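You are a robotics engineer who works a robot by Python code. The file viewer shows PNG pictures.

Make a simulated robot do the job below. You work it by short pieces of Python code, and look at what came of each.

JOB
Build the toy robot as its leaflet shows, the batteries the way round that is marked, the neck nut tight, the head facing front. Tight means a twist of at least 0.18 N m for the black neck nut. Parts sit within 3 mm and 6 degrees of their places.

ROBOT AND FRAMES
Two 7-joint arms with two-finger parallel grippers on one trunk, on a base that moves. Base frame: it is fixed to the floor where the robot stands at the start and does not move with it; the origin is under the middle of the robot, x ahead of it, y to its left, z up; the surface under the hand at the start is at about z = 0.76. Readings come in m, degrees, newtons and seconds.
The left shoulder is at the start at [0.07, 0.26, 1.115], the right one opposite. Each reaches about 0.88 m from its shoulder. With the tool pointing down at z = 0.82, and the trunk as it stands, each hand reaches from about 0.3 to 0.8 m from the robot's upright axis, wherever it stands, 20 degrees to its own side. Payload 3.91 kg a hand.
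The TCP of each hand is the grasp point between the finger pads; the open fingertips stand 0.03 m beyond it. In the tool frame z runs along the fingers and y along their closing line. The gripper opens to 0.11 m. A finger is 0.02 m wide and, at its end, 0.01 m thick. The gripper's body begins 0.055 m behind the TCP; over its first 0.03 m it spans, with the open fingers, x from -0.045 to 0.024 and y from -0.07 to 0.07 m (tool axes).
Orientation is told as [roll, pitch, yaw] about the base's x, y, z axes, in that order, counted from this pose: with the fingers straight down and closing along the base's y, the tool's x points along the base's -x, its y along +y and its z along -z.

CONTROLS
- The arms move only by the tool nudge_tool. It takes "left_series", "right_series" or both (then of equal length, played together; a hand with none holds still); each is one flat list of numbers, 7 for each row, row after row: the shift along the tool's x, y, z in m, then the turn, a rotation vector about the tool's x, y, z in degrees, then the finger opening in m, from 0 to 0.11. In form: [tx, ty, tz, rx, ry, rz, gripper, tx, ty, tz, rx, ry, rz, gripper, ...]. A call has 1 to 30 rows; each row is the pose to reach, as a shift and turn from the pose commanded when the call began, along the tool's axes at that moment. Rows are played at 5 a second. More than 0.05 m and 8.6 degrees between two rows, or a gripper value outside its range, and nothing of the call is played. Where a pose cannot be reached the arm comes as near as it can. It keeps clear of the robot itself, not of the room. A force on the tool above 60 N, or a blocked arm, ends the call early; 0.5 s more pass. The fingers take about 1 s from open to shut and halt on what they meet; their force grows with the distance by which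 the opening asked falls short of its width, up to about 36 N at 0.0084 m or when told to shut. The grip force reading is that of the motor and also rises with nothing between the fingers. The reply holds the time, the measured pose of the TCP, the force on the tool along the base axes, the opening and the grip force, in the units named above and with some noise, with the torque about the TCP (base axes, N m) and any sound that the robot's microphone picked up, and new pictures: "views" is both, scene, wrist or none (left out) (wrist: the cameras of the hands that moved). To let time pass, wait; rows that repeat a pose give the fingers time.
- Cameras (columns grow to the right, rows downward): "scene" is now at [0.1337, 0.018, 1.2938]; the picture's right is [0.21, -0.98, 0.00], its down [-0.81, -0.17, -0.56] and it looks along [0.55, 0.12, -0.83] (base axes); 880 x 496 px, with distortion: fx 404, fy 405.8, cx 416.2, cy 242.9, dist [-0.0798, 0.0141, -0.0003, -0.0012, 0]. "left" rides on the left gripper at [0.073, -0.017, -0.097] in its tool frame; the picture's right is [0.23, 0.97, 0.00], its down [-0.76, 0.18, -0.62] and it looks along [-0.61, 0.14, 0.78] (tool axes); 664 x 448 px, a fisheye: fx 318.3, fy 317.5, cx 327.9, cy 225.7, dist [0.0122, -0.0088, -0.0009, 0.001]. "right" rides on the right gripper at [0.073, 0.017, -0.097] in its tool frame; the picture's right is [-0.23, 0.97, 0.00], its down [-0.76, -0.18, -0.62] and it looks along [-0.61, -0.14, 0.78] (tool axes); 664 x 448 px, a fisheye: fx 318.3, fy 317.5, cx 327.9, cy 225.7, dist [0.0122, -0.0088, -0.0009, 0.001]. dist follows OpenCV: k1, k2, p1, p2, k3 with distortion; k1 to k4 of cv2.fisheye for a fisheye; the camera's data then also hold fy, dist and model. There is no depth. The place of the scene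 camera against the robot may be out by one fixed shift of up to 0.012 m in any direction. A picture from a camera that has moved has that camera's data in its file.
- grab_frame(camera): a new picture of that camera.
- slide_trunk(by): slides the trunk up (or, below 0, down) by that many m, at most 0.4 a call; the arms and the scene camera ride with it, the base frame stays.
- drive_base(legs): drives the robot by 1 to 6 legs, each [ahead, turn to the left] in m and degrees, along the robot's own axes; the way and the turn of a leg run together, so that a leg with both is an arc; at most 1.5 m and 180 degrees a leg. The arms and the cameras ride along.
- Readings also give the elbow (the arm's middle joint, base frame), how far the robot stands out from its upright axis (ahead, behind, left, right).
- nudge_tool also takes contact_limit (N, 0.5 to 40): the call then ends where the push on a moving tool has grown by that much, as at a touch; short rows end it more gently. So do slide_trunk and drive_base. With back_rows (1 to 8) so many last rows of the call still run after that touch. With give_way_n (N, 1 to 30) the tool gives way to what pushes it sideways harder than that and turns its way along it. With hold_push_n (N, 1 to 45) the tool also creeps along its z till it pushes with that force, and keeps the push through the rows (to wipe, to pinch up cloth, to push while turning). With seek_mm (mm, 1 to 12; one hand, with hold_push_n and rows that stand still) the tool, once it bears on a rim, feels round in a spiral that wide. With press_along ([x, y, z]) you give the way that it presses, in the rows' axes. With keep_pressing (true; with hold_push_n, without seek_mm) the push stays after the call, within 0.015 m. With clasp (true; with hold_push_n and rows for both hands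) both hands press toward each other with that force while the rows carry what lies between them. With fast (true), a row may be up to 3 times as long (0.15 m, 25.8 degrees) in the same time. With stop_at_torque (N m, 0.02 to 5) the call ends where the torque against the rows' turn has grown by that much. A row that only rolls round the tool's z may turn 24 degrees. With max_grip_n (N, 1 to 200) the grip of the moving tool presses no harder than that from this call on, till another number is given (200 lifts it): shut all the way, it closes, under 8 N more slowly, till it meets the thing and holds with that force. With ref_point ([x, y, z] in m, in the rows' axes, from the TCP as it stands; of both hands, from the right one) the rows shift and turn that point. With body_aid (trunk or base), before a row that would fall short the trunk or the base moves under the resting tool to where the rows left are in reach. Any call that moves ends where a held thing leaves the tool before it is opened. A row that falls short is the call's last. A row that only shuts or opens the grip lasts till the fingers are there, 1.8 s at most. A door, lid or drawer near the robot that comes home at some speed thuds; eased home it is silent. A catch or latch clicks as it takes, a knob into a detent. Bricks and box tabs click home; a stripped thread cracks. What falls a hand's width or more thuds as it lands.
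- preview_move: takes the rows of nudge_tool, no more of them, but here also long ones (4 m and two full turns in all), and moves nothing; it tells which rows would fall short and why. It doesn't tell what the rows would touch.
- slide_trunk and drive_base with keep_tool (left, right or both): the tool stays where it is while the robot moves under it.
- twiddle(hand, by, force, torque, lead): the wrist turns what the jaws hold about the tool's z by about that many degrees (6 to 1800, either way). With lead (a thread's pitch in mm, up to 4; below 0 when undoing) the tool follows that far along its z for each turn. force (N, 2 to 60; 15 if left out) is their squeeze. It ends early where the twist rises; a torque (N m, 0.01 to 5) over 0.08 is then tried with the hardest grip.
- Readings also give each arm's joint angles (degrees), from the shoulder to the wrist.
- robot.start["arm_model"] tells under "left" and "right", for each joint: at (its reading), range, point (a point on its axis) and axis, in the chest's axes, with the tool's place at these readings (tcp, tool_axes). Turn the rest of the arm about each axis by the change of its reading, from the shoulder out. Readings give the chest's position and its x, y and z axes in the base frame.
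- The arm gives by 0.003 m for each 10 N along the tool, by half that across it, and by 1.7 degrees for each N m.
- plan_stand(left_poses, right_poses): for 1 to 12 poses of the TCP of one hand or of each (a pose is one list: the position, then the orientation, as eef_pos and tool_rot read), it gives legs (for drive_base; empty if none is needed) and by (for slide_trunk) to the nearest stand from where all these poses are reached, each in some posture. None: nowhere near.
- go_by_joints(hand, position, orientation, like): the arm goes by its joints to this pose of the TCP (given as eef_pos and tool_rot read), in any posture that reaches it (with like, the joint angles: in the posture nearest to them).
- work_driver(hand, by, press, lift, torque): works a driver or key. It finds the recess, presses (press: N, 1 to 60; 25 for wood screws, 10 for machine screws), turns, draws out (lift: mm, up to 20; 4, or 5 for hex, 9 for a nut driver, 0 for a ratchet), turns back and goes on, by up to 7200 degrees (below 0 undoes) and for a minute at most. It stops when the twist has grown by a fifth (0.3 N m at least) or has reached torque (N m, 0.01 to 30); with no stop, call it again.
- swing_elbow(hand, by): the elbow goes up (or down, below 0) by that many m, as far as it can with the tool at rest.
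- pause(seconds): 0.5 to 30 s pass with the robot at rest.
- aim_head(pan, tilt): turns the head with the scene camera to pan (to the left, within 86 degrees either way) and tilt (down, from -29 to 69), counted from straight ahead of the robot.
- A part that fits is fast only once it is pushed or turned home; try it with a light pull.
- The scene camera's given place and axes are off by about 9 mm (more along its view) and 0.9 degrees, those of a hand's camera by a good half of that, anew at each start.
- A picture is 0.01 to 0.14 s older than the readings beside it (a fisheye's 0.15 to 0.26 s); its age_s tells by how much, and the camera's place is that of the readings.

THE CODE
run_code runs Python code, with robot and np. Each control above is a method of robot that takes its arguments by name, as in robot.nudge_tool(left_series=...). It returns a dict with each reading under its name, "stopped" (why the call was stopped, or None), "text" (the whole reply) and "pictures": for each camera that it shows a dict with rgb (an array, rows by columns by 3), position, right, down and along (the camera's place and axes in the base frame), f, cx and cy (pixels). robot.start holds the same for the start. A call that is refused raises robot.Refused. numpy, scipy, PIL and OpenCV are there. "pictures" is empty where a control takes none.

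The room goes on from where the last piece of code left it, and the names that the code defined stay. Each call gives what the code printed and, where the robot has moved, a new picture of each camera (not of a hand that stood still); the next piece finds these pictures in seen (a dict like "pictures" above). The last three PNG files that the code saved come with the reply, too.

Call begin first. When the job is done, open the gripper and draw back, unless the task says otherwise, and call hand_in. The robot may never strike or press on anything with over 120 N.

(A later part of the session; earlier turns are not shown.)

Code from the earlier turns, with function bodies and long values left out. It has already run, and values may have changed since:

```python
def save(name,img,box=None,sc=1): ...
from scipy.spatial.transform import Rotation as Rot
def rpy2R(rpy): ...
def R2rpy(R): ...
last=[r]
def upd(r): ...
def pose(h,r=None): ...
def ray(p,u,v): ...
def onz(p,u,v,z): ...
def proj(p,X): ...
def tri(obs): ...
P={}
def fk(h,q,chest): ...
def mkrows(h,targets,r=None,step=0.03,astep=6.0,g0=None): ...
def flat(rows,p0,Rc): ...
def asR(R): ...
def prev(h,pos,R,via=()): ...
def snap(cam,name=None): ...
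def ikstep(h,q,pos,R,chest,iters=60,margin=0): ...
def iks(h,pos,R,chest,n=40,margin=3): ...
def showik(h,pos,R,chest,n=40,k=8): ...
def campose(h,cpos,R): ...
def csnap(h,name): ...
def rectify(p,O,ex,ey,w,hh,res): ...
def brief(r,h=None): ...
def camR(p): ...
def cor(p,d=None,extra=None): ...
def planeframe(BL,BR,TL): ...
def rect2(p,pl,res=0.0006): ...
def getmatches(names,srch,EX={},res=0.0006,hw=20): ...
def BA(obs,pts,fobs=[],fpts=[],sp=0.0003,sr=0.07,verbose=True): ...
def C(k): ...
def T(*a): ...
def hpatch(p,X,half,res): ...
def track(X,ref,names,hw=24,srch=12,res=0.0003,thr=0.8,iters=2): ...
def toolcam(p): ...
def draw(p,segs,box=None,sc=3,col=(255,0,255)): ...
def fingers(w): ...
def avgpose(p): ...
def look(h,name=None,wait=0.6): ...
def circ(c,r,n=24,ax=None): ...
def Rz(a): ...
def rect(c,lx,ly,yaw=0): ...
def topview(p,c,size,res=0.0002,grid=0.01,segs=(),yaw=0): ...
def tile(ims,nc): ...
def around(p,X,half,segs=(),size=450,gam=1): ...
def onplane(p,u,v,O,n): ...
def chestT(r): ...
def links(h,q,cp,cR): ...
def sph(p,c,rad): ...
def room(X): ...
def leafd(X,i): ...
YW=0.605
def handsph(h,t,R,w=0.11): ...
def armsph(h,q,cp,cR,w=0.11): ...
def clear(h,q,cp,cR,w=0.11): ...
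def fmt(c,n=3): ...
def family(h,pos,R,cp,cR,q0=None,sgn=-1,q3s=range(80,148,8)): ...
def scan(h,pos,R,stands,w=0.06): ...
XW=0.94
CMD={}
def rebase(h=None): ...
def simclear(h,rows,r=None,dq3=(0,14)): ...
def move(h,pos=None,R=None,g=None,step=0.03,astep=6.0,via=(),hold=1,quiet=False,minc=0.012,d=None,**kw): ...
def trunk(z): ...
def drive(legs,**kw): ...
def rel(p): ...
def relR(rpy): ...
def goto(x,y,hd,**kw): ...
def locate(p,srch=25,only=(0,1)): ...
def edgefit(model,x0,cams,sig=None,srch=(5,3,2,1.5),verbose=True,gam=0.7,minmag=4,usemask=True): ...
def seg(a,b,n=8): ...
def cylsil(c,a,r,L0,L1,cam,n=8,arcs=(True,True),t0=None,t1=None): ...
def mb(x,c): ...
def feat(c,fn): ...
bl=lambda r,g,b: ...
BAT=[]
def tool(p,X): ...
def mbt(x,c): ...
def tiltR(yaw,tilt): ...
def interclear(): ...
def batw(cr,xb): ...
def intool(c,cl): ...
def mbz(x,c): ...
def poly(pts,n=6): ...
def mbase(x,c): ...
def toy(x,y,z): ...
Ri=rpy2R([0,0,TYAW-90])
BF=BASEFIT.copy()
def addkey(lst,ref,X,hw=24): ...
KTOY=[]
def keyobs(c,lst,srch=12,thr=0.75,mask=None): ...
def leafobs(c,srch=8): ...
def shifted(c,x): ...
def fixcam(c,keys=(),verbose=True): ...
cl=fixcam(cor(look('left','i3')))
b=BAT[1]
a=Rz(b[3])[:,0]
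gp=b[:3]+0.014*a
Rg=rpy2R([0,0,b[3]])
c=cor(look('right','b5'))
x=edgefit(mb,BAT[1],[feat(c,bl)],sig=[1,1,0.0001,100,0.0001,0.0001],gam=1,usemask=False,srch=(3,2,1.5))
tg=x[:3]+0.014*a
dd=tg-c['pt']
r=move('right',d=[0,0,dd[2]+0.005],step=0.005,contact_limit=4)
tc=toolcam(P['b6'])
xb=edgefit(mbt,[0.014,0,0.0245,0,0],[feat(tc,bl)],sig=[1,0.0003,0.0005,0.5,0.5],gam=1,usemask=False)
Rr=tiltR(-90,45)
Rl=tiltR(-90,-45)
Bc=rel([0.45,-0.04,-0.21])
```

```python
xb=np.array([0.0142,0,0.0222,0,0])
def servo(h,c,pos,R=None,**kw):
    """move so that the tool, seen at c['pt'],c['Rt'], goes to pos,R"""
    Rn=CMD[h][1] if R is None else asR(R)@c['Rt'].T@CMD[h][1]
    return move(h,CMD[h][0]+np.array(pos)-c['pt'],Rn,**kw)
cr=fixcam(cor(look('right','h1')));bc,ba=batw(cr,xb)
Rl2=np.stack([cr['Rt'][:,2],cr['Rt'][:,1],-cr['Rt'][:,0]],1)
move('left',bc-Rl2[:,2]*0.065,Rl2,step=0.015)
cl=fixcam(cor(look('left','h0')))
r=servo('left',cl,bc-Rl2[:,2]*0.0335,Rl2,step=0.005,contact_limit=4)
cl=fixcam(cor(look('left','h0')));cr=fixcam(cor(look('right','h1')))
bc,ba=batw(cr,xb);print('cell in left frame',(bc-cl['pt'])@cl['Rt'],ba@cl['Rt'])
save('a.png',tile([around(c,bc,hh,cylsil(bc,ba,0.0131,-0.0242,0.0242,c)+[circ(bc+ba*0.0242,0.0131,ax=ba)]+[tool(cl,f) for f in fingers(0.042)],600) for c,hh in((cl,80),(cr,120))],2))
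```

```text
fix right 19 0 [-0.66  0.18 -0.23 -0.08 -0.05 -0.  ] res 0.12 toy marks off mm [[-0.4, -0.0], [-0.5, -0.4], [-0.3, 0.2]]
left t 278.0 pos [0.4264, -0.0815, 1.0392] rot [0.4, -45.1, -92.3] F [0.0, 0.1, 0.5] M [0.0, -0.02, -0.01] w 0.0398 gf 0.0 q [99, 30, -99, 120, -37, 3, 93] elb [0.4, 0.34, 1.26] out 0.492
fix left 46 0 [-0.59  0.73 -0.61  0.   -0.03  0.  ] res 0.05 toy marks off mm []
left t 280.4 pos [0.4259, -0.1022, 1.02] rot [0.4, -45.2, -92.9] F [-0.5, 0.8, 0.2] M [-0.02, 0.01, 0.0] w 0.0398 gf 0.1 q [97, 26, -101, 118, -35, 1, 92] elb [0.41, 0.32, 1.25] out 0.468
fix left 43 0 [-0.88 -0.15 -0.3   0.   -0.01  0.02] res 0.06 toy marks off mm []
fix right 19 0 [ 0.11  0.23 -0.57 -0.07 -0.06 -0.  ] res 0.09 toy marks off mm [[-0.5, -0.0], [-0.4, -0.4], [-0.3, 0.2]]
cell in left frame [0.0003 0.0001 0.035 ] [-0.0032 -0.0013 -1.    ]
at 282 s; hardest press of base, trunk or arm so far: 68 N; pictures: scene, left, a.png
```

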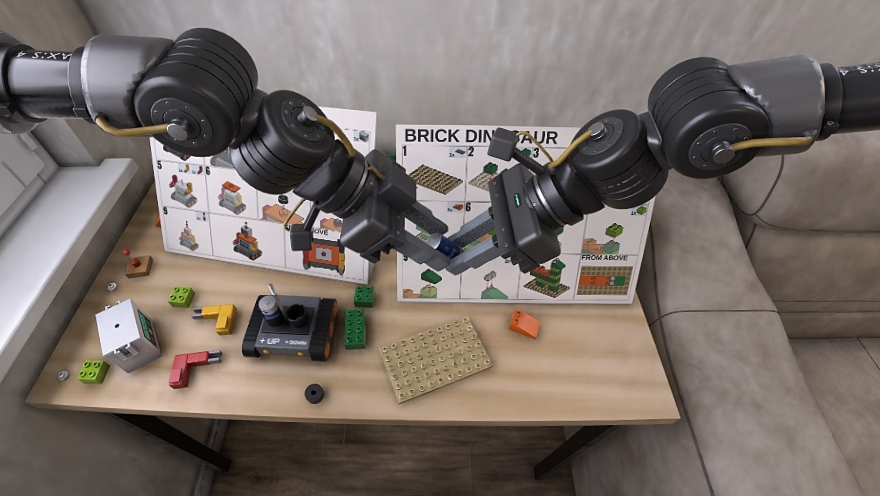

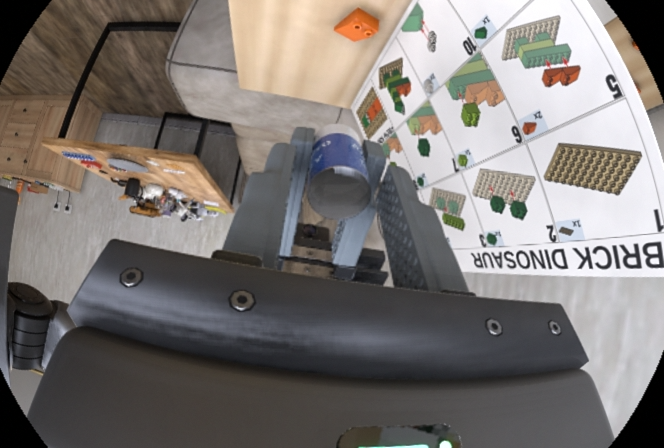

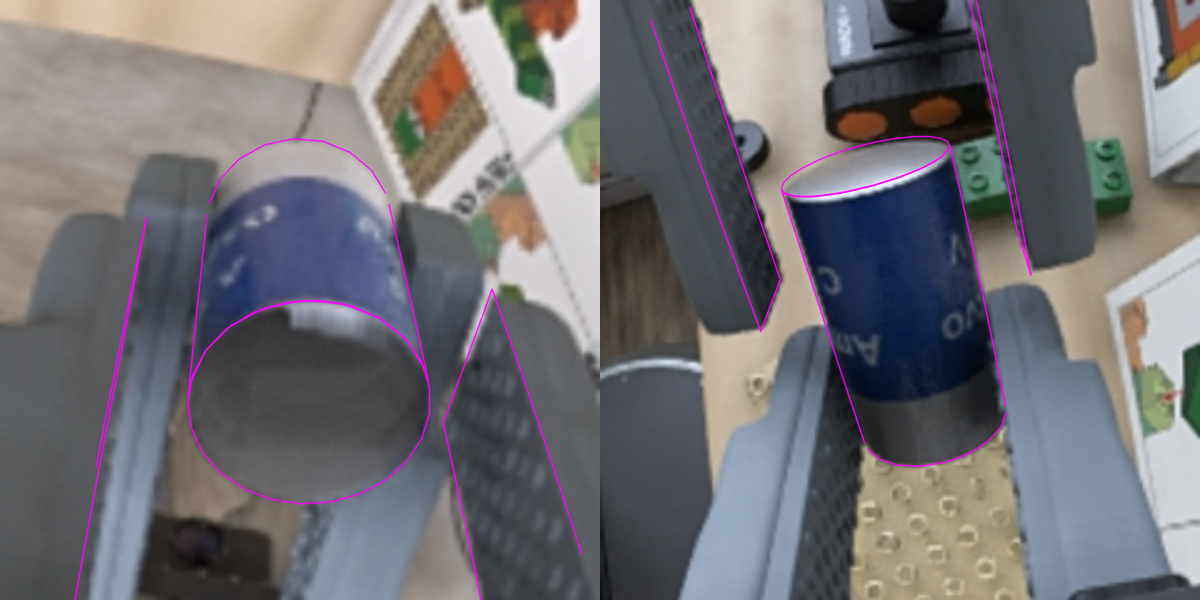

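```python
move('left',g=0.0,hold=4,max_grip_n=30)
assert 0.022<last[0]['left_grip_width']<0.027
r=move('right',g=0.045,hold=4)
move('right',d=-0.04*CMD['right'][1][:,2],step=0.01)
cl=fixcam(cor(look('left','h3')));cr=fixcam(cor(look('right','h4')))
cams=[intool(cl,cl),intool(cr,cl)]
xl=edgefit(mbz,[0,0,0.035,0,0],cams,sig=[1,0.0002,1,0.3,0.02],usemask=False,srch=(2,1.5))
im1=tile([around(c,xl[:3],hh,mbz(xl,c),450) for c,hh in zip(cams,(60,70))],2)
move('right',rel([0.42,-0.2,-0.15]),relR([0,0,-180]),g=0.11,astep=8)
bot=np.array([0.0,0,0.0592])
move('left',toy(0,-0.0194,0.95)-Ri@bot,Ri,astep=7)
move('left',toy(0,-0.0194,0.836)-Ri@bot,Ri,step=0.02,hold=2)
cl=fixcam(cor(look('left','i4')),KTOY)
print('bottom at',(tool(cl,bot)-toy(0,-0.0194,0))*1000)
save('a.png',im1);save('b.png',around(cl,toy(0,-0.01,0.83),90,mbase(BF,cl)+[tool(cl,circ(bot,0.0131))],800,gam=0.55))
```

```text
left t 283.4 pos [0.4258, -0.102, 1.02] rot [0.4, -44.5, -92.7] F [-1.0, -0.7, 0.3] M [0.0, 0.0, 0.01] w 0.0249 gf 27.8 q [98, 26, -101, 118, -36, 1, 93] elb [0.41, 0.31, 1.25] out 0.467
right t 285.0 pos [0.4236, -0.1533, 1.0009] rot [0.3, 45.1, -92.2] F [0.7, -0.4, -0.2] M [-0.01, -0.01, 0.0] w 0.0449 gf 0.0 q [104, 37, -117, 122, -24, 6, -95] elb [0.34, -0.55, 1.27] out 0.467
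right t 286.4 pos [0.4211, -0.1817, 1.03] rot [0.3, 45.1, -92.2] F [-0.4, 1.2, 0.2] M [0.02, -0.01, -0.04] w 0.0449 gf 0.2 q [109, 42, -116, 124, -26, 10, -95] elb [0.31, -0.57, 1.29] out 0.467
fix left 42 0 [-1.07 -0.1  -0.    0.02 -0.05  0.03] res 0.05 toy marks off mm []
fix right 17 0 [-0.11  0.45 -0.1   0.02 -0.04 -0.04] res 0.11 toy marks off mm [[-0.5, 0.8], [-0.7, 0.3], [-0.3, 0.5]]
fit [-0.0005  0.0002  0.0352  0.0447 -0.0001] n 74 med px 0.41
right t 290.9 pos [0.3883, -0.2837, 1.0561] rot [-0.1, -0.2, 177.6] F [0.0, -0.4, 0.2] M [-0.05, 0.0, 0.0] w 0.11 gf 0.0 q [131, 27, -123, 128, -58, 21, 7] elb [0.3, -0.49, 1.42] out 0.467
left t 292.9 pos [0.4425, 0.0987, 1.0105] rot [0.0, 0.3, -95.5] F [-0.1, 1.0, 0.5] M [0.0, 0.01, 0.01] w 0.0248 gf 28.0 q [118, 26, -116, 120, -67, 15, 88] elb [0.38, 0.32, 1.36] out 0.473
left t 294.7 pos [0.4407, 0.0954, 0.8959] rot [0.0, 0.2, -95.5] F [-0.5, -0.2, 0.1] M [-0.01, -0.02, 0.0] w 0.0248 gf 27.9 q [104, 23, -121, 116, -62, 1, 86] elb [0.42, 0.3, 1.27] out 0.46
fix left 9 3 [ 0.55  0.06 -1.24 -0.   -0.02 -0.09] res 0.04 toy marks off mm [[-0.0, 0.0], [-0.1, -0.0], [0.1, -0.2]]
bottom at [ -0.5055  -0.9237 835.3275]
at 295 s; hardest press of base, trunk or arm so far: 68 N; pictures: scene, right, left, a.png, b.png
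```

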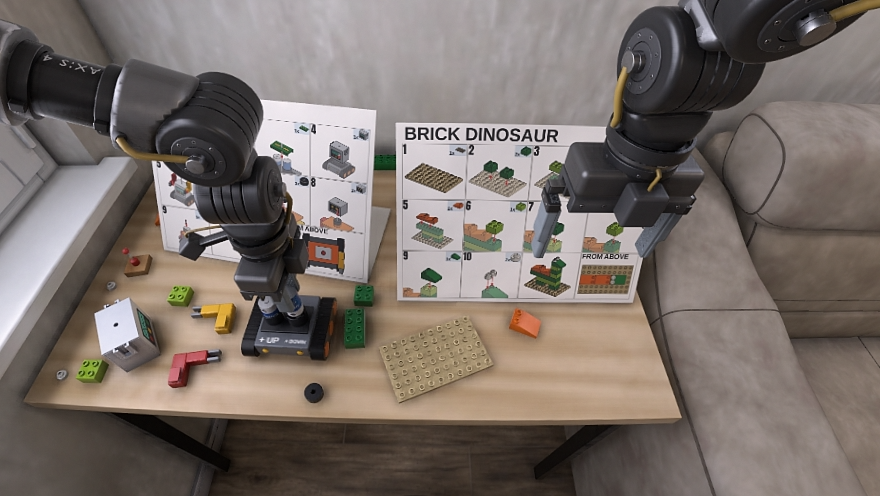

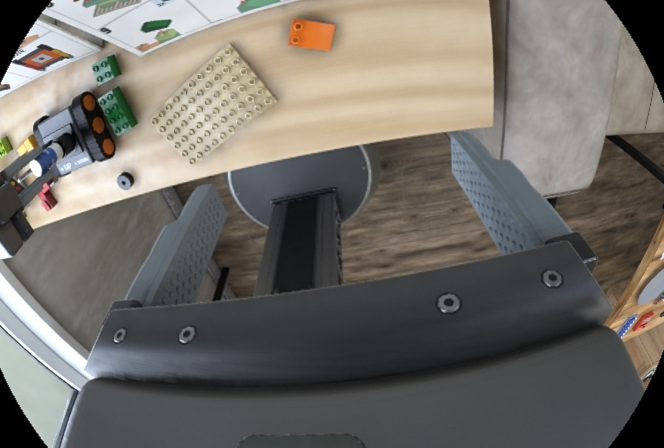

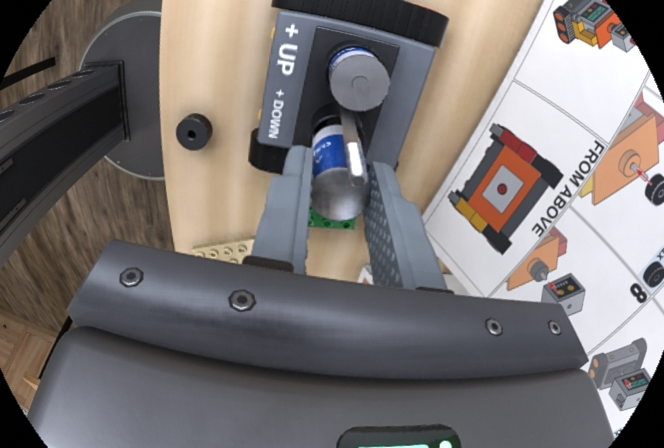

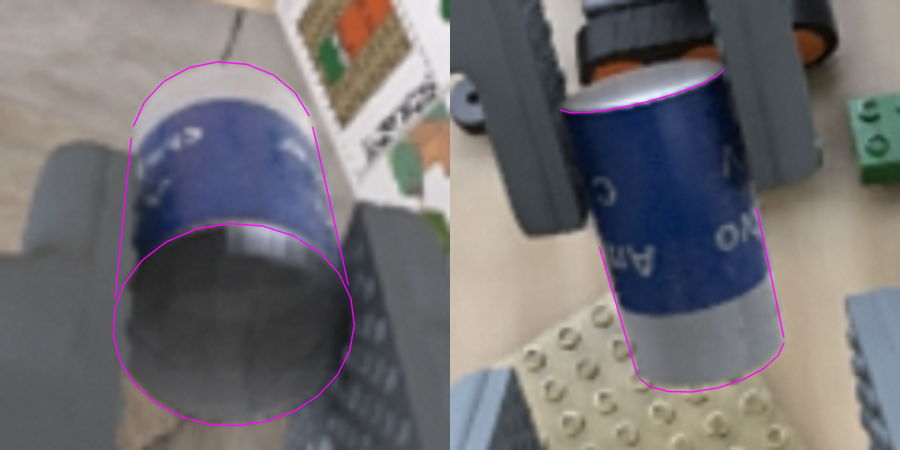

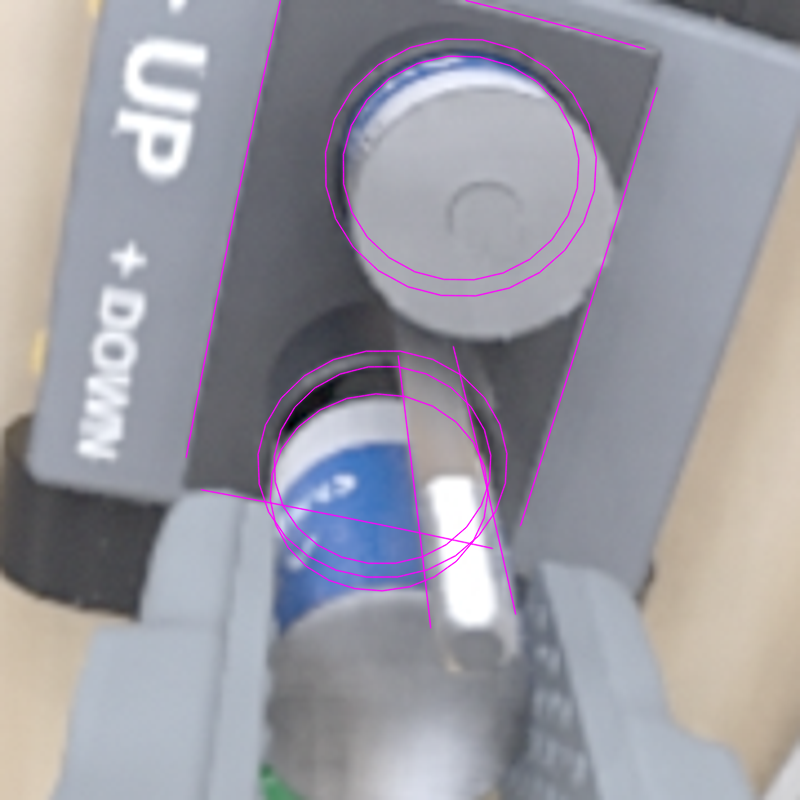

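```python
bot=np.array([-0.0003,0,0.0594])
def align(h,pt_tool,target,R=None,keys=(),tol=0.00035,n=3,name='al'):
    for i in range(n+1):
        c=fixcam(cor(look(h,name)),keys,verbose=False);e=np.array(target)-tool(c,pt_tool)
        dr=np.zeros(3) if R is None else Rot.from_matrix(asR(R)@c['Rt'].T).as_rotvec(degrees=True)
        print('err mm',(e*1000).round(2),'deg',dr.round(2))
        if (np.linalg.norm(e[:2])<tol and abs(e[2])<0.001 and np.abs(dr).max()<0.3) or i==n: return c
        Rn=c['Rt'] if R is None else asR(R)
        servo(h,c,np.array(target)-Rn@pt_tool,Rn,quiet=True,hold=2)
cl=align('left',bot,toy(0,-0.0194,0.833),Ri,KTOY)
r=move('left',d=[0,0,-0.028],step=0.002,contact_limit=4)
print('bottom z',pose('left')[0][2]-bot[2])
cl=cor(look('left','i2'));print(last[0]['left_ft_force'])
```

```text
err mm [ 0.56  1.22 -2.31] deg [-0.2   0.01  0.03]
err mm [-0.06 -0.03  0.62] deg [-0.18  0.05  0.02]
left t 300.4 pos [0.442, 0.0971, 0.865] rot [-0.1, 0.0, -95.8] F [-0.4, -2.0, 2.6] M [-0.09, 0.0, 0.04] w 0.0248 gf 27.8 q [100, 23, -122, 114, -61, -2, 84] elb [0.42, 0.3, 1.25] out 0.459
bottom z 0.8056
[-1.1, -1.1, 2.5]
at 301 s; hardest press of base, trunk or arm so far: 68 N; pictures: scene, left
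```

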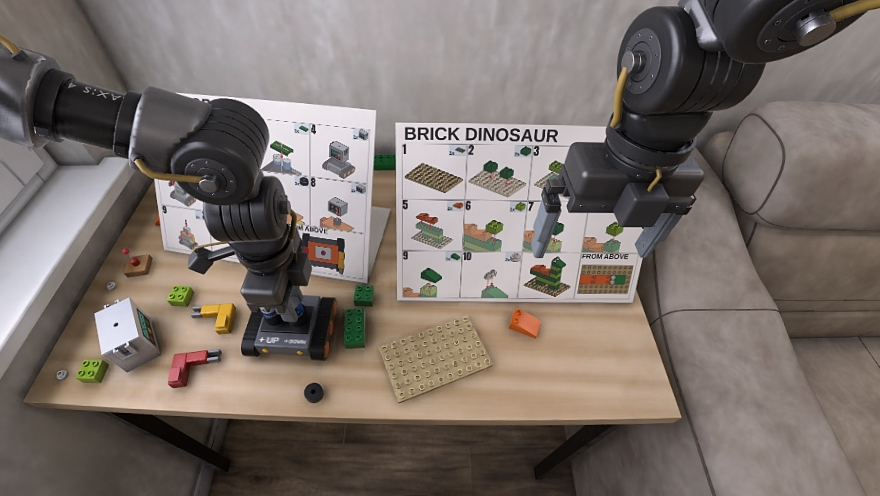

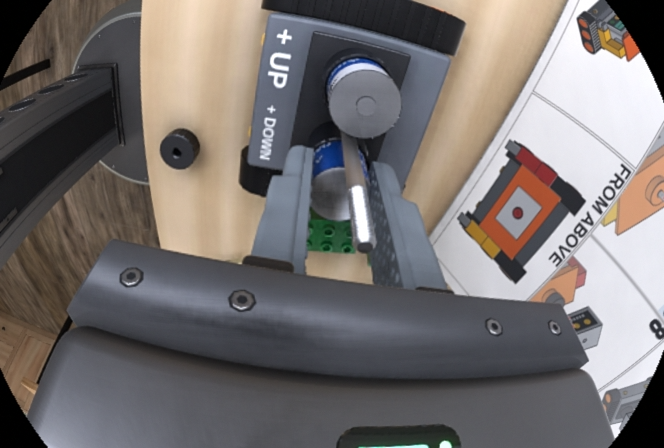

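```python
move('left',g=0.042,hold=3)
move('left',d=[0,0,0.11],step=0.02)
move('left',toy(0,0.02,0.97),g=0.11,hold=3)
cl=fixcam(cor(look('left','i5')))
f=lambda x,c:[circ(toy(x[0],x[1],x[2]),0.0131),circ(toy(x[3],x[4],x[5]),0.0131)]
x=edgefit(f,[0,0.0194,0.8544,0,-0.0194,0.856],[cl],sig=[0.001,0.0005,0.002]*2,srch=(2,1.5))
save('a.png',around(cl,toy(0,0.0,0.83),90,f(x,cl),800,gam=0.6))
move('left',rel([0.39,0.12,-0.08]),relR([0,0,-90]),g=0.11)
move('right',rel([0.40,-0.2,-0.07]),relR([0,0,-180]))
trunk(1.23)
drive([[0.25,0]]);drive([[0.28-last[0]['robot x, y, heading'][0],0]],contact_limit=10)
```

```text
left t 302.2 pos [0.443, 0.0977, 0.8645] rot [0.1, 0.0, -95.7] F [-0.2, -0.1, 0.1] M [0.01, -0.03, 0.0] w 0.0419 gf 0.0 q [100, 23, -122, 114, -60, -3, 84] elb [0.42, 0.3, 1.25] out 0.46
left t 303.8 pos [0.4408, 0.0967, 0.975] rot [0.2, 0.0, -95.7] F [-0.1, -0.1, -0.9] M [0.01, -0.01, -0.03] w 0.0419 gf 0.0 q [113, 25, -117, 120, -65, 10, 88] elb [0.4, 0.31, 1.33] out 0.471
left t 305.1 pos [0.4453, 0.1373, 0.9706] rot [0.0, 0.1, -95.7] F [0.1, 0.3, 0.5] M [0.0, 0.0, 0.01] w 0.1099 gf 0.0 q [114, 31, -120, 120, -65, 10, 83] elb [0.38, 0.35, 1.33] out 0.507
fix left 31 0 [ 0.21  0.   -0.84 -0.01  0.    0.04] res 0.07 toy marks off mm [[-0.1, 0.1], [-0.1, 0.0], [0.1, -0.1]]
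fit [ 0.0001  0.0197  0.8543  0.     -0.0191  0.8552] n 51 med px 0.18
left t 307.6 pos [0.3705, 0.0367, 1.1214] rot [0.0, 0.1, -92.4] F [-0.1, -0.1, -0.5] M [0.03, -0.02, 0.0] w 0.1099 gf 0.0 q [131, 20, -103, 127, -67, 31, 109] elb [0.34, 0.28, 1.44] out 0.429
right t 308.8 pos [0.3703, -0.2831, 1.1318] rot [-0.2, -0.1, 177.6] F [-0.1, -0.3, 0.0] M [0.03, 0.03, 0.01] w 0.11 gf 0.1 q [142, 29, -119, 129, -60, 34, 7] elb [0.25, -0.5, 1.47] out 0.429
[0.2275, -0.0734, -2.4] [0.2281, -0.0774, 1.2313] None ['head pan, tilt: [-0.1, 50.0]', 'hardest press of base, trunk or arm so far: 68 N', 'stops so far: 1']
[0.281, -0.0763, -2.2] [0.2799, -0.0804, 1.2319] None ['head pan, tilt: [-0.1, 50.0]', 'hardest press of base, trunk or arm so far: 68 N', 'stops so far: 1']
at 316 s; hardest press of base, trunk or arm so far: 68 N; pictures: scene, right, left, a.png
```

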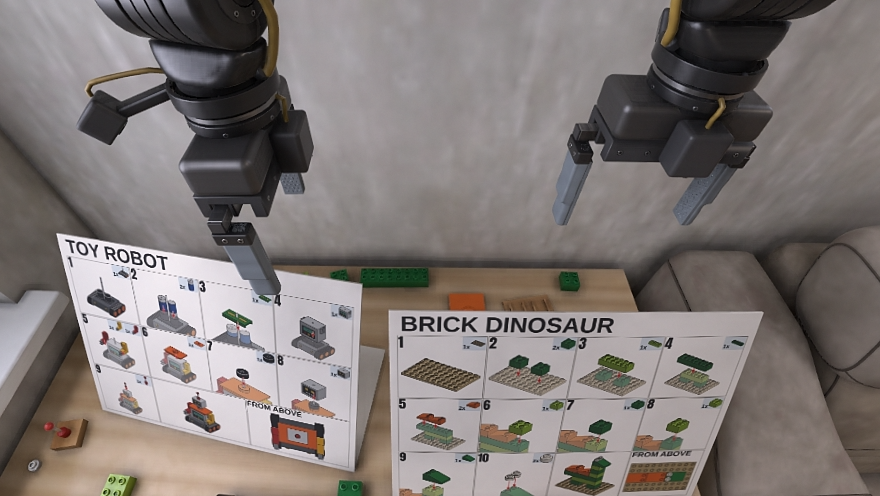

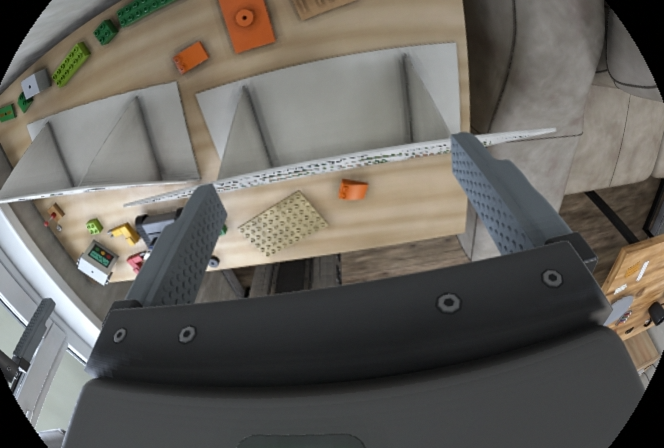

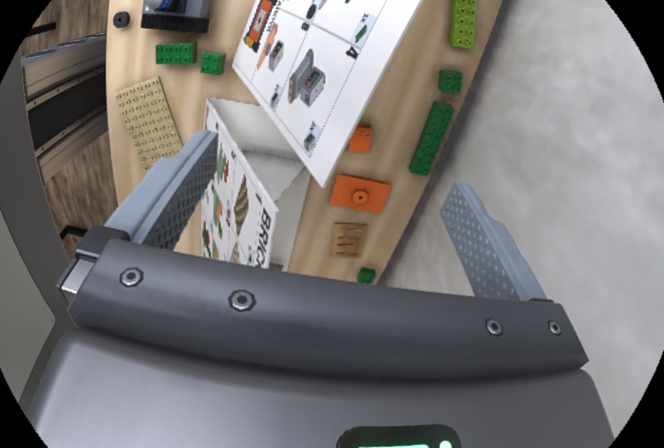

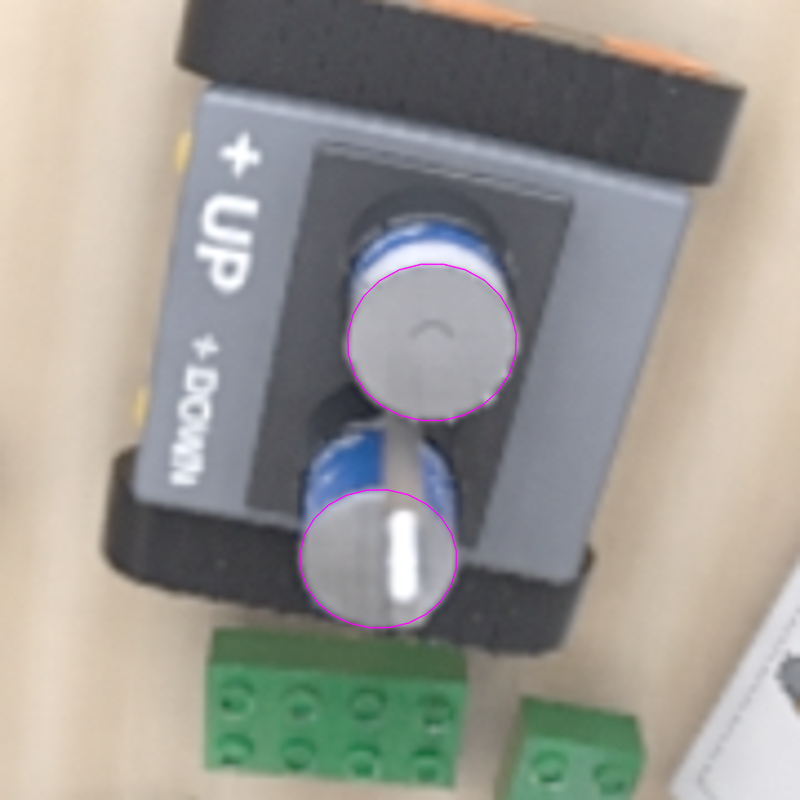

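```python
def nowclear(h):
    r=last[0];print('   now',fmt(clear(h,r[h+'_joint angles'],*chestT(r),r[h+'_grip_width']),4))
move('left',[0.79,0.10,1.12],[0,0,-95],g=0.06);nowclear('left')
move('left',[0.83,0.22,1.10],[0,0,-95]);nowclear('left');look('left','g0')
move('left',[0.85,0.30,1.08],[0,0,-95]);nowclear('left');look('left','g1')
save('a.png',P['g1']['rgb'],None,2)
```

```text
left t 317.5 pos [0.7917, 0.1024, 1.1181] rot [-0.2, 0.0, -95.0] F [-0.3, -0.1, 0.3] M [-0.04, -0.02, 0.02] w 0.0621 gf 0.1 q [126, 26, -117, 107, -71, 28, 76] elb [0.66, 0.3, 1.43] out 0.473
   now toyleaf/hand 66 back/hand 82 left/elbow 179 dinoleaf/hand 204
left t 319.1 pos [0.8311, 0.2199, 1.1001] rot [0.1, 0.0, -95.1] F [-0.3, -0.9, -0.8] M [-0.01, 0.02, -0.01] w 0.0603 gf 0.0 q [127, 36, -126, 99, -73, 26, 55] elb [0.64, 0.37, 1.41] out 0.544
   now back/hand 53 toyleaf/hand 58 left/elbow 117 dinoleaf/hand 308
  (pred clearance 38 mm back/hand, ik True)
left t 320.9 pos [0.8485, 0.3025, 1.0787] rot [0.1, 0.0, -95.1] F [0.2, -0.1, -0.8] M [-0.02, -0.02, 0.0] w 0.0603 gf 0.0 q [126, 41, -133, 90, -72, 26, 41] elb [0.63, 0.4, 1.39] out 0.574
   now back/hand 39 toyleaf/hand 45 left/elbow 89 sill/hand 250
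at 321 s; hardest press of base, trunk or arm so far: 68 N; pictures: scene, left, a.png
```

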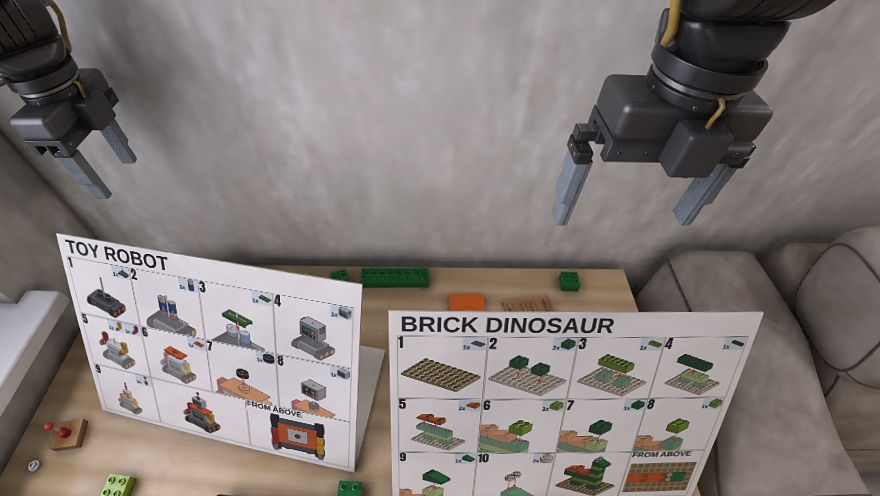

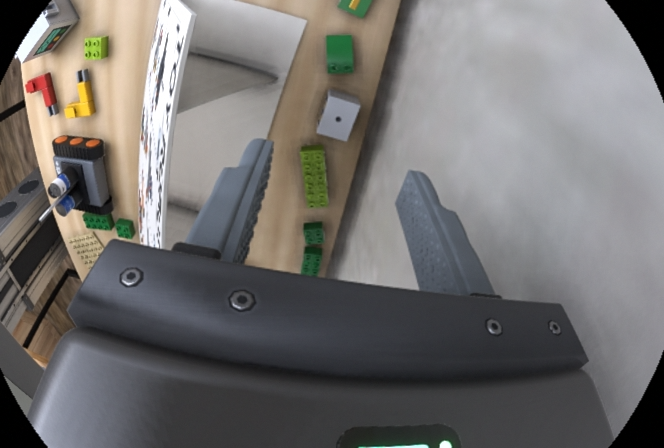

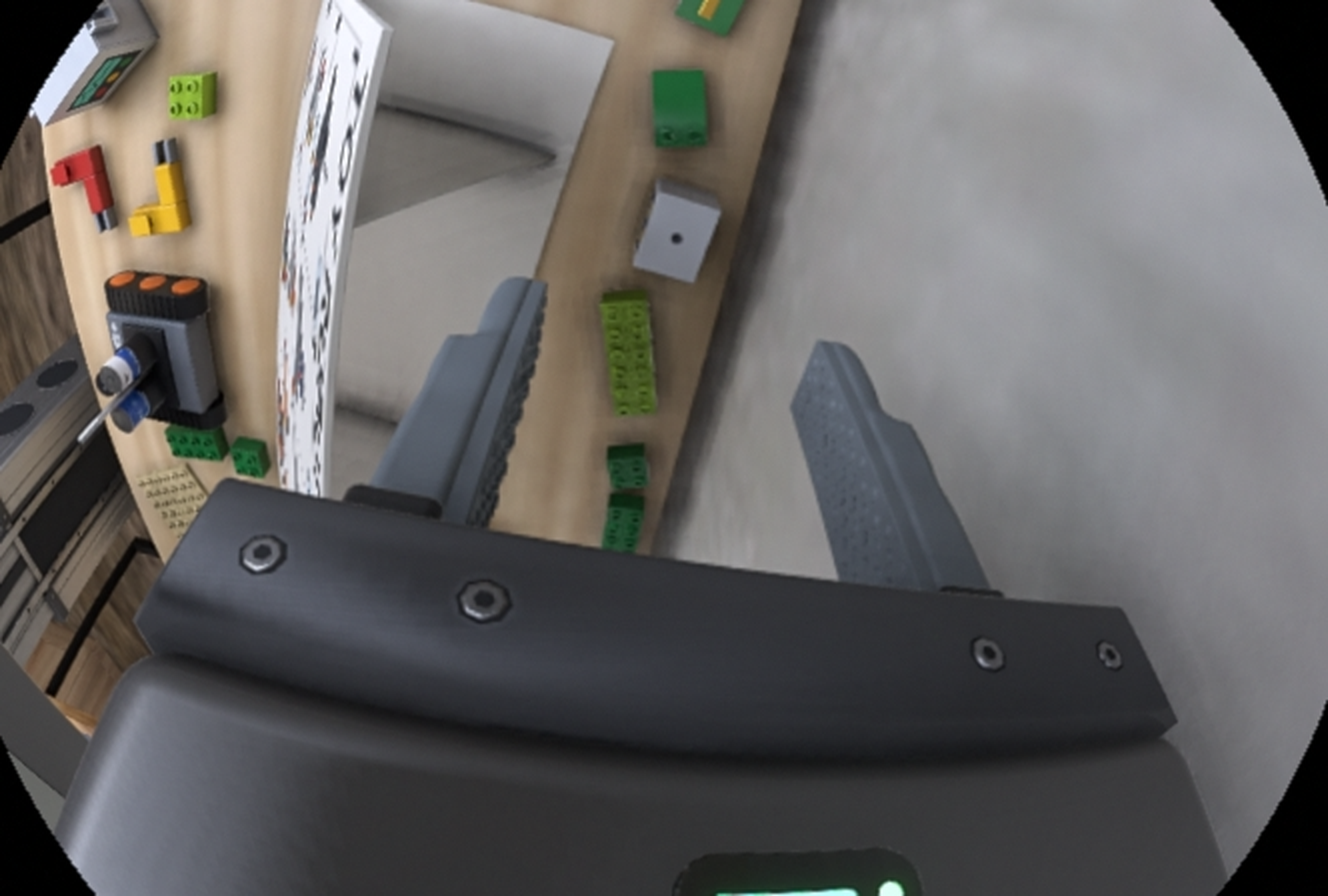

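```python
c=C('l2');cs=[onz(c,340+u/6,v/6,0.768) for u,v in[(650,125),(738,192),(612,365),(525,300)]];print(np.array(cs))
d=(cs[0]+cs[1]-cs[2]-cs[3])/2;print(np.linalg.norm(d),np.degrees(np.arctan2(d[1],d[0])),np.linalg.norm(cs[1]-cs[0]),np.mean(cs,0))
print('head',T('l2',417.5,129,'g1',338.5,119.5))
move('left',[0.862,0.37,1.07],[0,0,-108],g=0.05);nowclear('left');look('left','g2')
move('left',[0.868,0.40,1.0],[0,0,-108]);nowclear('left');look('left','g3')
save('a.png',P['g3']['rgb'],None,2)
```

```text
[[0.8675 0.4435 0.768 ]
 [0.8992 0.4345 0.768 ]
 [0.8797 0.3709 0.768 ]
 [0.8484 0.3808 0.768 ]]
0.06602478198201736 72.99773012629302 0.03291682092733141 [0.8737 0.4074 0.768 ]
head (array([0.8691, 0.2424, 0.7961]), [0.2, 0.2])
  (pred clearance 31 mm back/hand, ik True)
left t 322.7 pos [0.8624, 0.3692, 1.0677] rot [-0.1, 0.2, -107.8] F [-0.5, 0.1, -0.2] M [-0.02, -0.01, 0.0] w 0.0504 gf 0.0 q [124, 43, -138, 80, -72, 28, 16] elb [0.62, 0.41, 1.38] out 0.583
   now back/hand 31 toyleaf/hand 48 left/cam 74 sill/hand 196
  (pred clearance 27 mm back/hand, ik True)
left t 324.6 pos [0.8681, 0.3997, 0.9996] rot [0.0, 0.2, -107.8] F [0.4, 0.4, 0.8] M [0.03, 0.0, 0.04] w 0.0504 gf 0.1 q [114, 46, -134, 74, -70, 22, 11] elb [0.64, 0.43, 1.33] out 0.605
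   now back/hand 28 toyleaf/hand 39 left/cam 45 sill/hand 122
at 325 s; hardest press of base, trunk or arm so far: 68 N; pictures: scene, left, a.png
```

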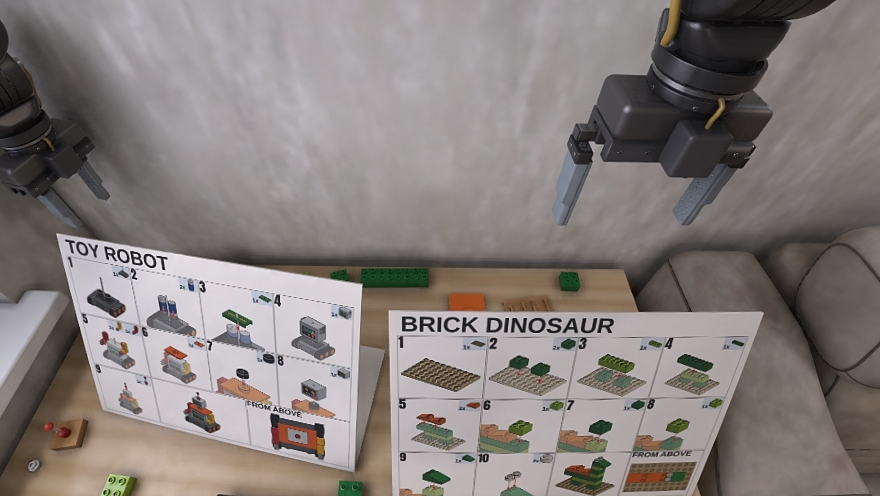

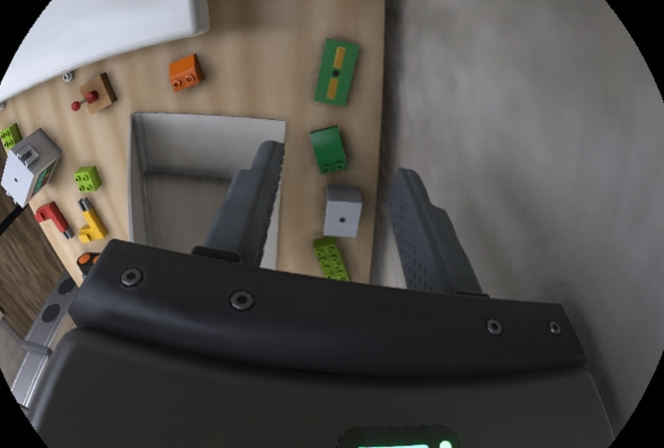

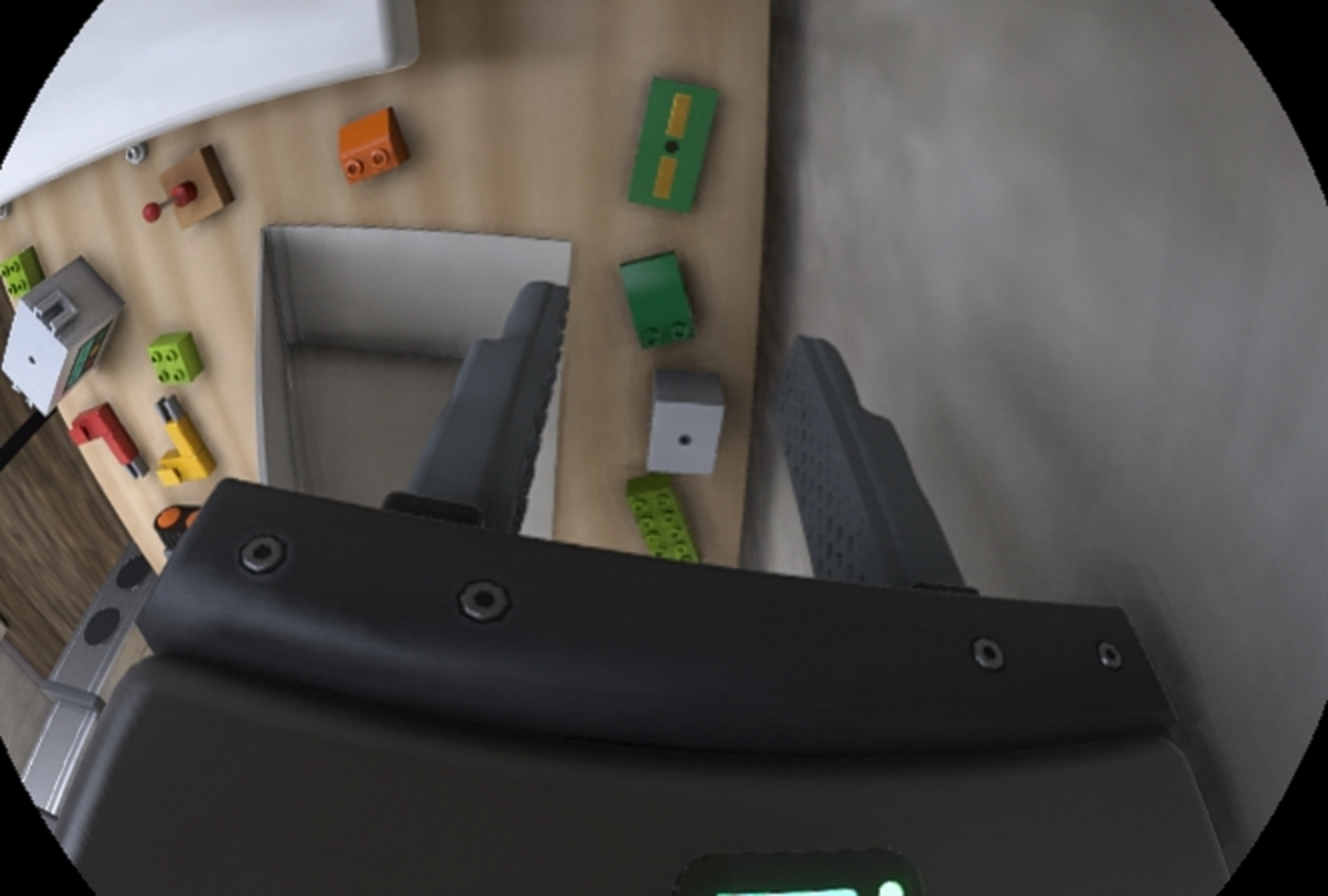

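```python
print('sill',T('g3',194,34,'l1',409,205),T('g3',194,34,'s1',275,194))
move('left',[0.872,0.407,0.92],[0,0,-107],step=0.015,contact_limit=5);nowclear('left');look('left','g4')
move('left',[0.8735,0.4075,0.84],[0,0,-107],step=0.015,contact_limit=5);nowclear('left');look('left','g5')
def mbr(x,c):
    return poly(rect(x[:3],x[4],x[5],x[3]),8)+[circ(x[:3],x[6],12)]
cams=[C(k) for k in('l2','g3','g4','g5')]
xg=edgefit(mbr,[0.8737,0.4074,0.768,73,0.066,0.033,0.0035],cams,usemask=False,srch=(3,2,1.5,1))
save('a.png',tile([around(c,xg[:3],hh,mbr(xg,c),600,gam=0.7) for c,hh in zip(cams,(30,45,60,80))],2))
```

```text
sill (array([0.7808, 0.4694, 0.88  ]), [1.6, 1.6]) (array([0.7756, 0.4692, 0.8665]), [1.9, 1.9])
  (pred clearance 23 mm toyleaf/hand, ik True)
left t 328.8 pos [0.8721, 0.4097, 0.9211] rot [0.0, 0.1, -107.2] F [0.1, -0.8, -0.1] M [0.01, -0.01, 0.0] w 0.0504 gf 0.0 q [100, 47, -124, 68, -67, 16, 7] elb [0.65, 0.43, 1.26] out 0.615
   now back/hand 23 toyleaf/hand 28 left/cam 35 sill/hand 64
  (pred clearance 22 mm back/hand, ik True)
left t 333.0 pos [0.8745, 0.4078, 0.8401] rot [0.0, 0.1, -107.1] F [-0.2, -0.5, -0.8] M [-0.02, 0.01, 0.01] w 0.0504 gf 0.1 q [89, 45, -123, 61, -59, 15, 6] elb [0.66, 0.41, 1.21] out 0.613
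   now back/hand 22 left/cam 36 toyleaf/hand 38 sill/hand 49
fit [ 0.8736  0.4071  0.7679 73.0641  0.0685  0.0335  0.0034] n 183 med px 0.25
at 334 s; hardest press of base, trunk or arm so far: 68 N; pictures: scene, left, a.png
```

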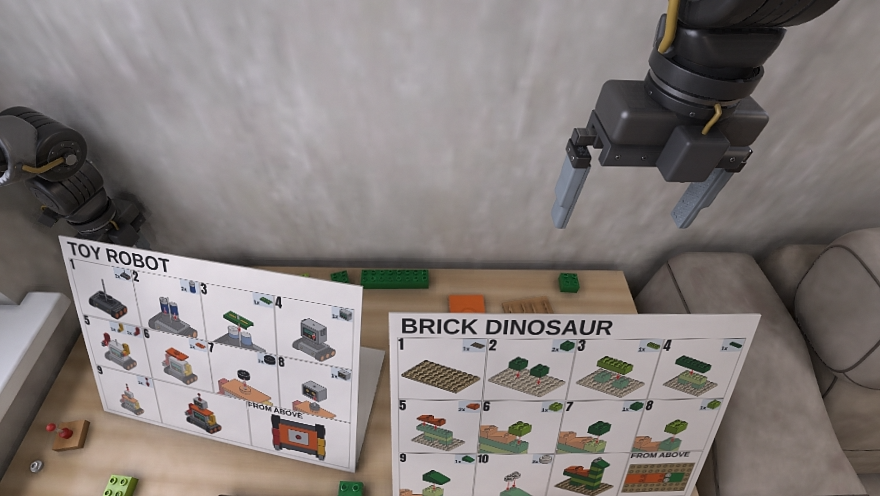

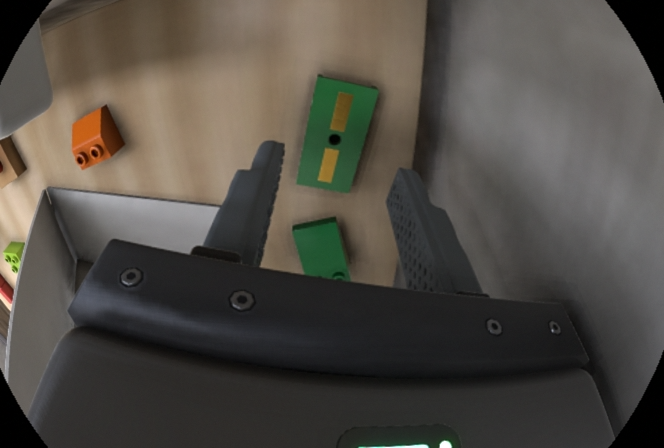

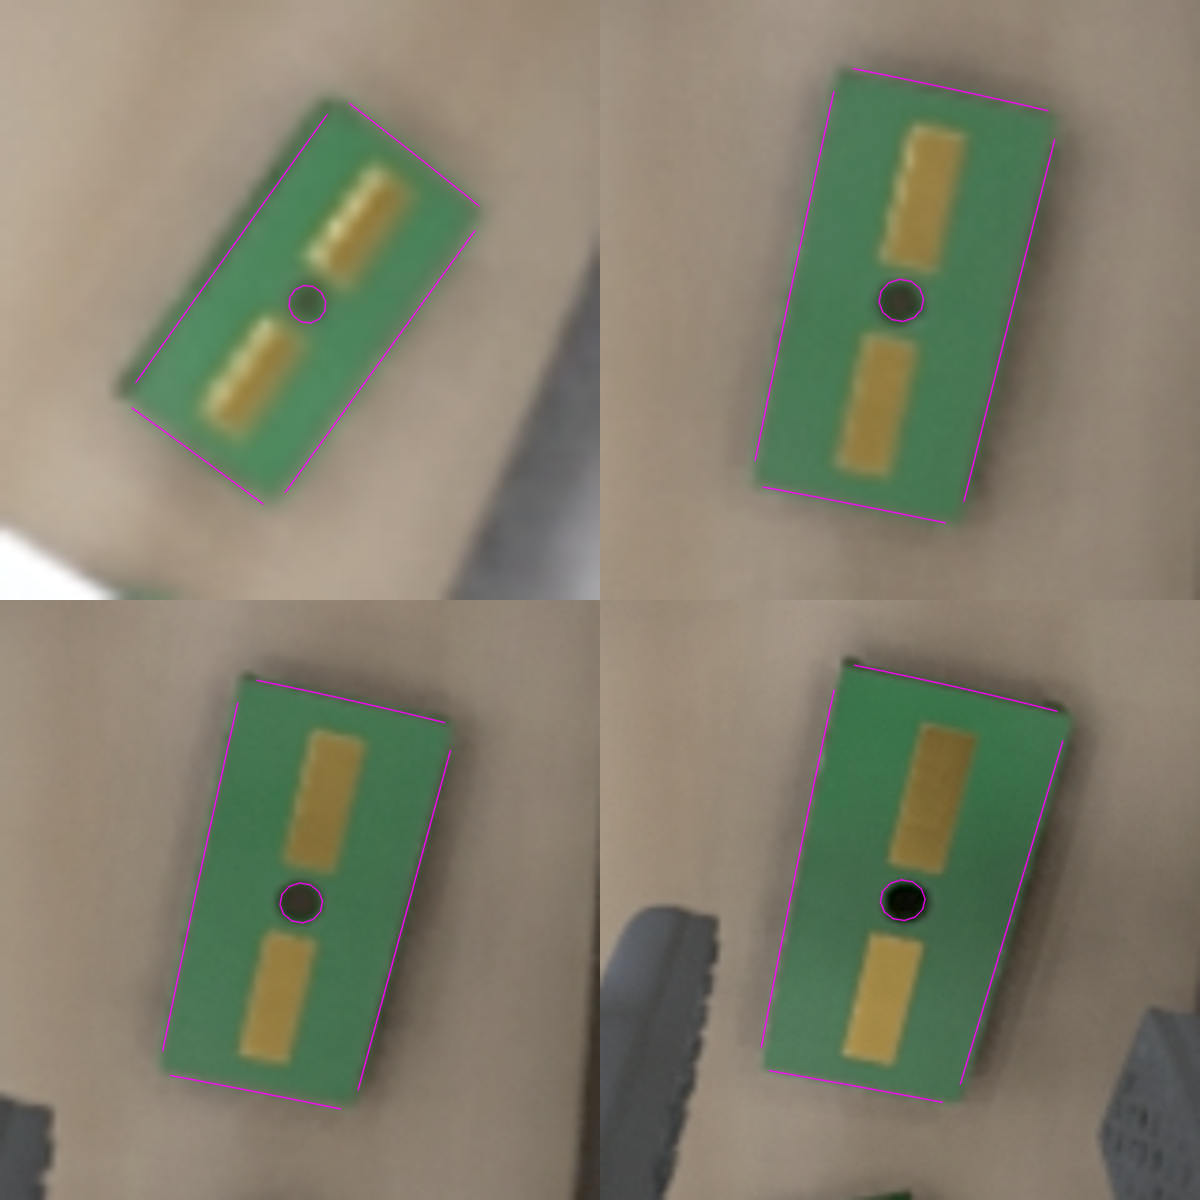

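```python
def clear(h,q,cp,cR,w=0.11):
    X,rad,nm=armsph(h,q,cp,cR,w);Y=room(X)
    ds={'back':XW-Y[:,0],'left':YW-Y[:,1],'toyleaf':leafd(X,0),'dinoleaf':leafd(X,1),
        'sill':np.sqrt(np.maximum(0,0.515-Y[:,1])**2+np.maximum(0,Y[:,2]-0.885)**2+np.maximum(0,Y[:,0]-0.765)**2+np.maximum(0,0.83-Y[:,2])**2)}
    return sorted([(float((d-rad).min()),k,nm[int((d-rad).argmin())]) for k,d in ds.items()])
c=C('g5');x1=edgefit(mbr,xg,[c],sig=[1,1,0.0002,100,1e-4,1e-4,1e-4],usemask=False,srch=(2,1.5,1))
servo('left',c,[x1[0],x1[1],0.805],[0,0,x1[3]-180],step=0.01,contact_limit=4,g=0.046);nowclear('left')
r=move('left',d=[0,0,-0.017],step=0.002,contact_limit=3);nowclear('left')
c=cor(look('left','g6'));print(c['pt'],(x1[:3]-c['pt'])@c['Rt'])
save('a.png',around(c,x1[:3],110,mbr(x1,c),800,gam=0.7))
```

```text
fit [ 0.8742  0.4068  0.7679 73.276   0.0685  0.0336  0.0034] n 51 med px 0.19
  (pred clearance 22 mm back/hand, ik True)
left t 335.4 pos [0.8746, 0.4071, 0.8048] rot [-0.1, -0.1, -106.5] F [0.7, 0.6, -0.7] M [-0.01, 0.01, 0.02] w 0.0463 gf 0.1 q [84, 43, -123, 56, -56, 16, 6] elb [0.67, 0.4, 1.19] out 0.613
   now back/hand 23 sill/hand 23 toyleaf/hand 28 left/cam 36
  (pred clearance 21 mm back/hand, ik True)
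left t 338.0 pos [0.8725, 0.4076, 0.7897] rot [0.0, -0.1, -106.5] F [0.3, 0.4, 0.6] M [0.03, 0.01, -0.01] w 0.0463 gf 0.2 q [82, 42, -123, 54, -54, 16, 6] elb [0.67, 0.4, 1.17] out 0.614
STOPPED stopped in row 10 (left hand): the force on the tool changed by as much as was asked; the commanded pose now lies on the row's line, as far along as the tool got
  >> stopped in row 10 (left hand): the force on the tool changed by as much as was asked; the commanded pose now lies on the row's line, as far along as the tool got
   now sill/hand 23 back/hand 24 toyleaf/fore 24 left/cam 35
[0.8732 0.4079 0.7896] [-0.0008  0.0012  0.0217]
at 339 s; hardest press of base, trunk or arm so far: 68 N; pictures: scene, left, a.png
```

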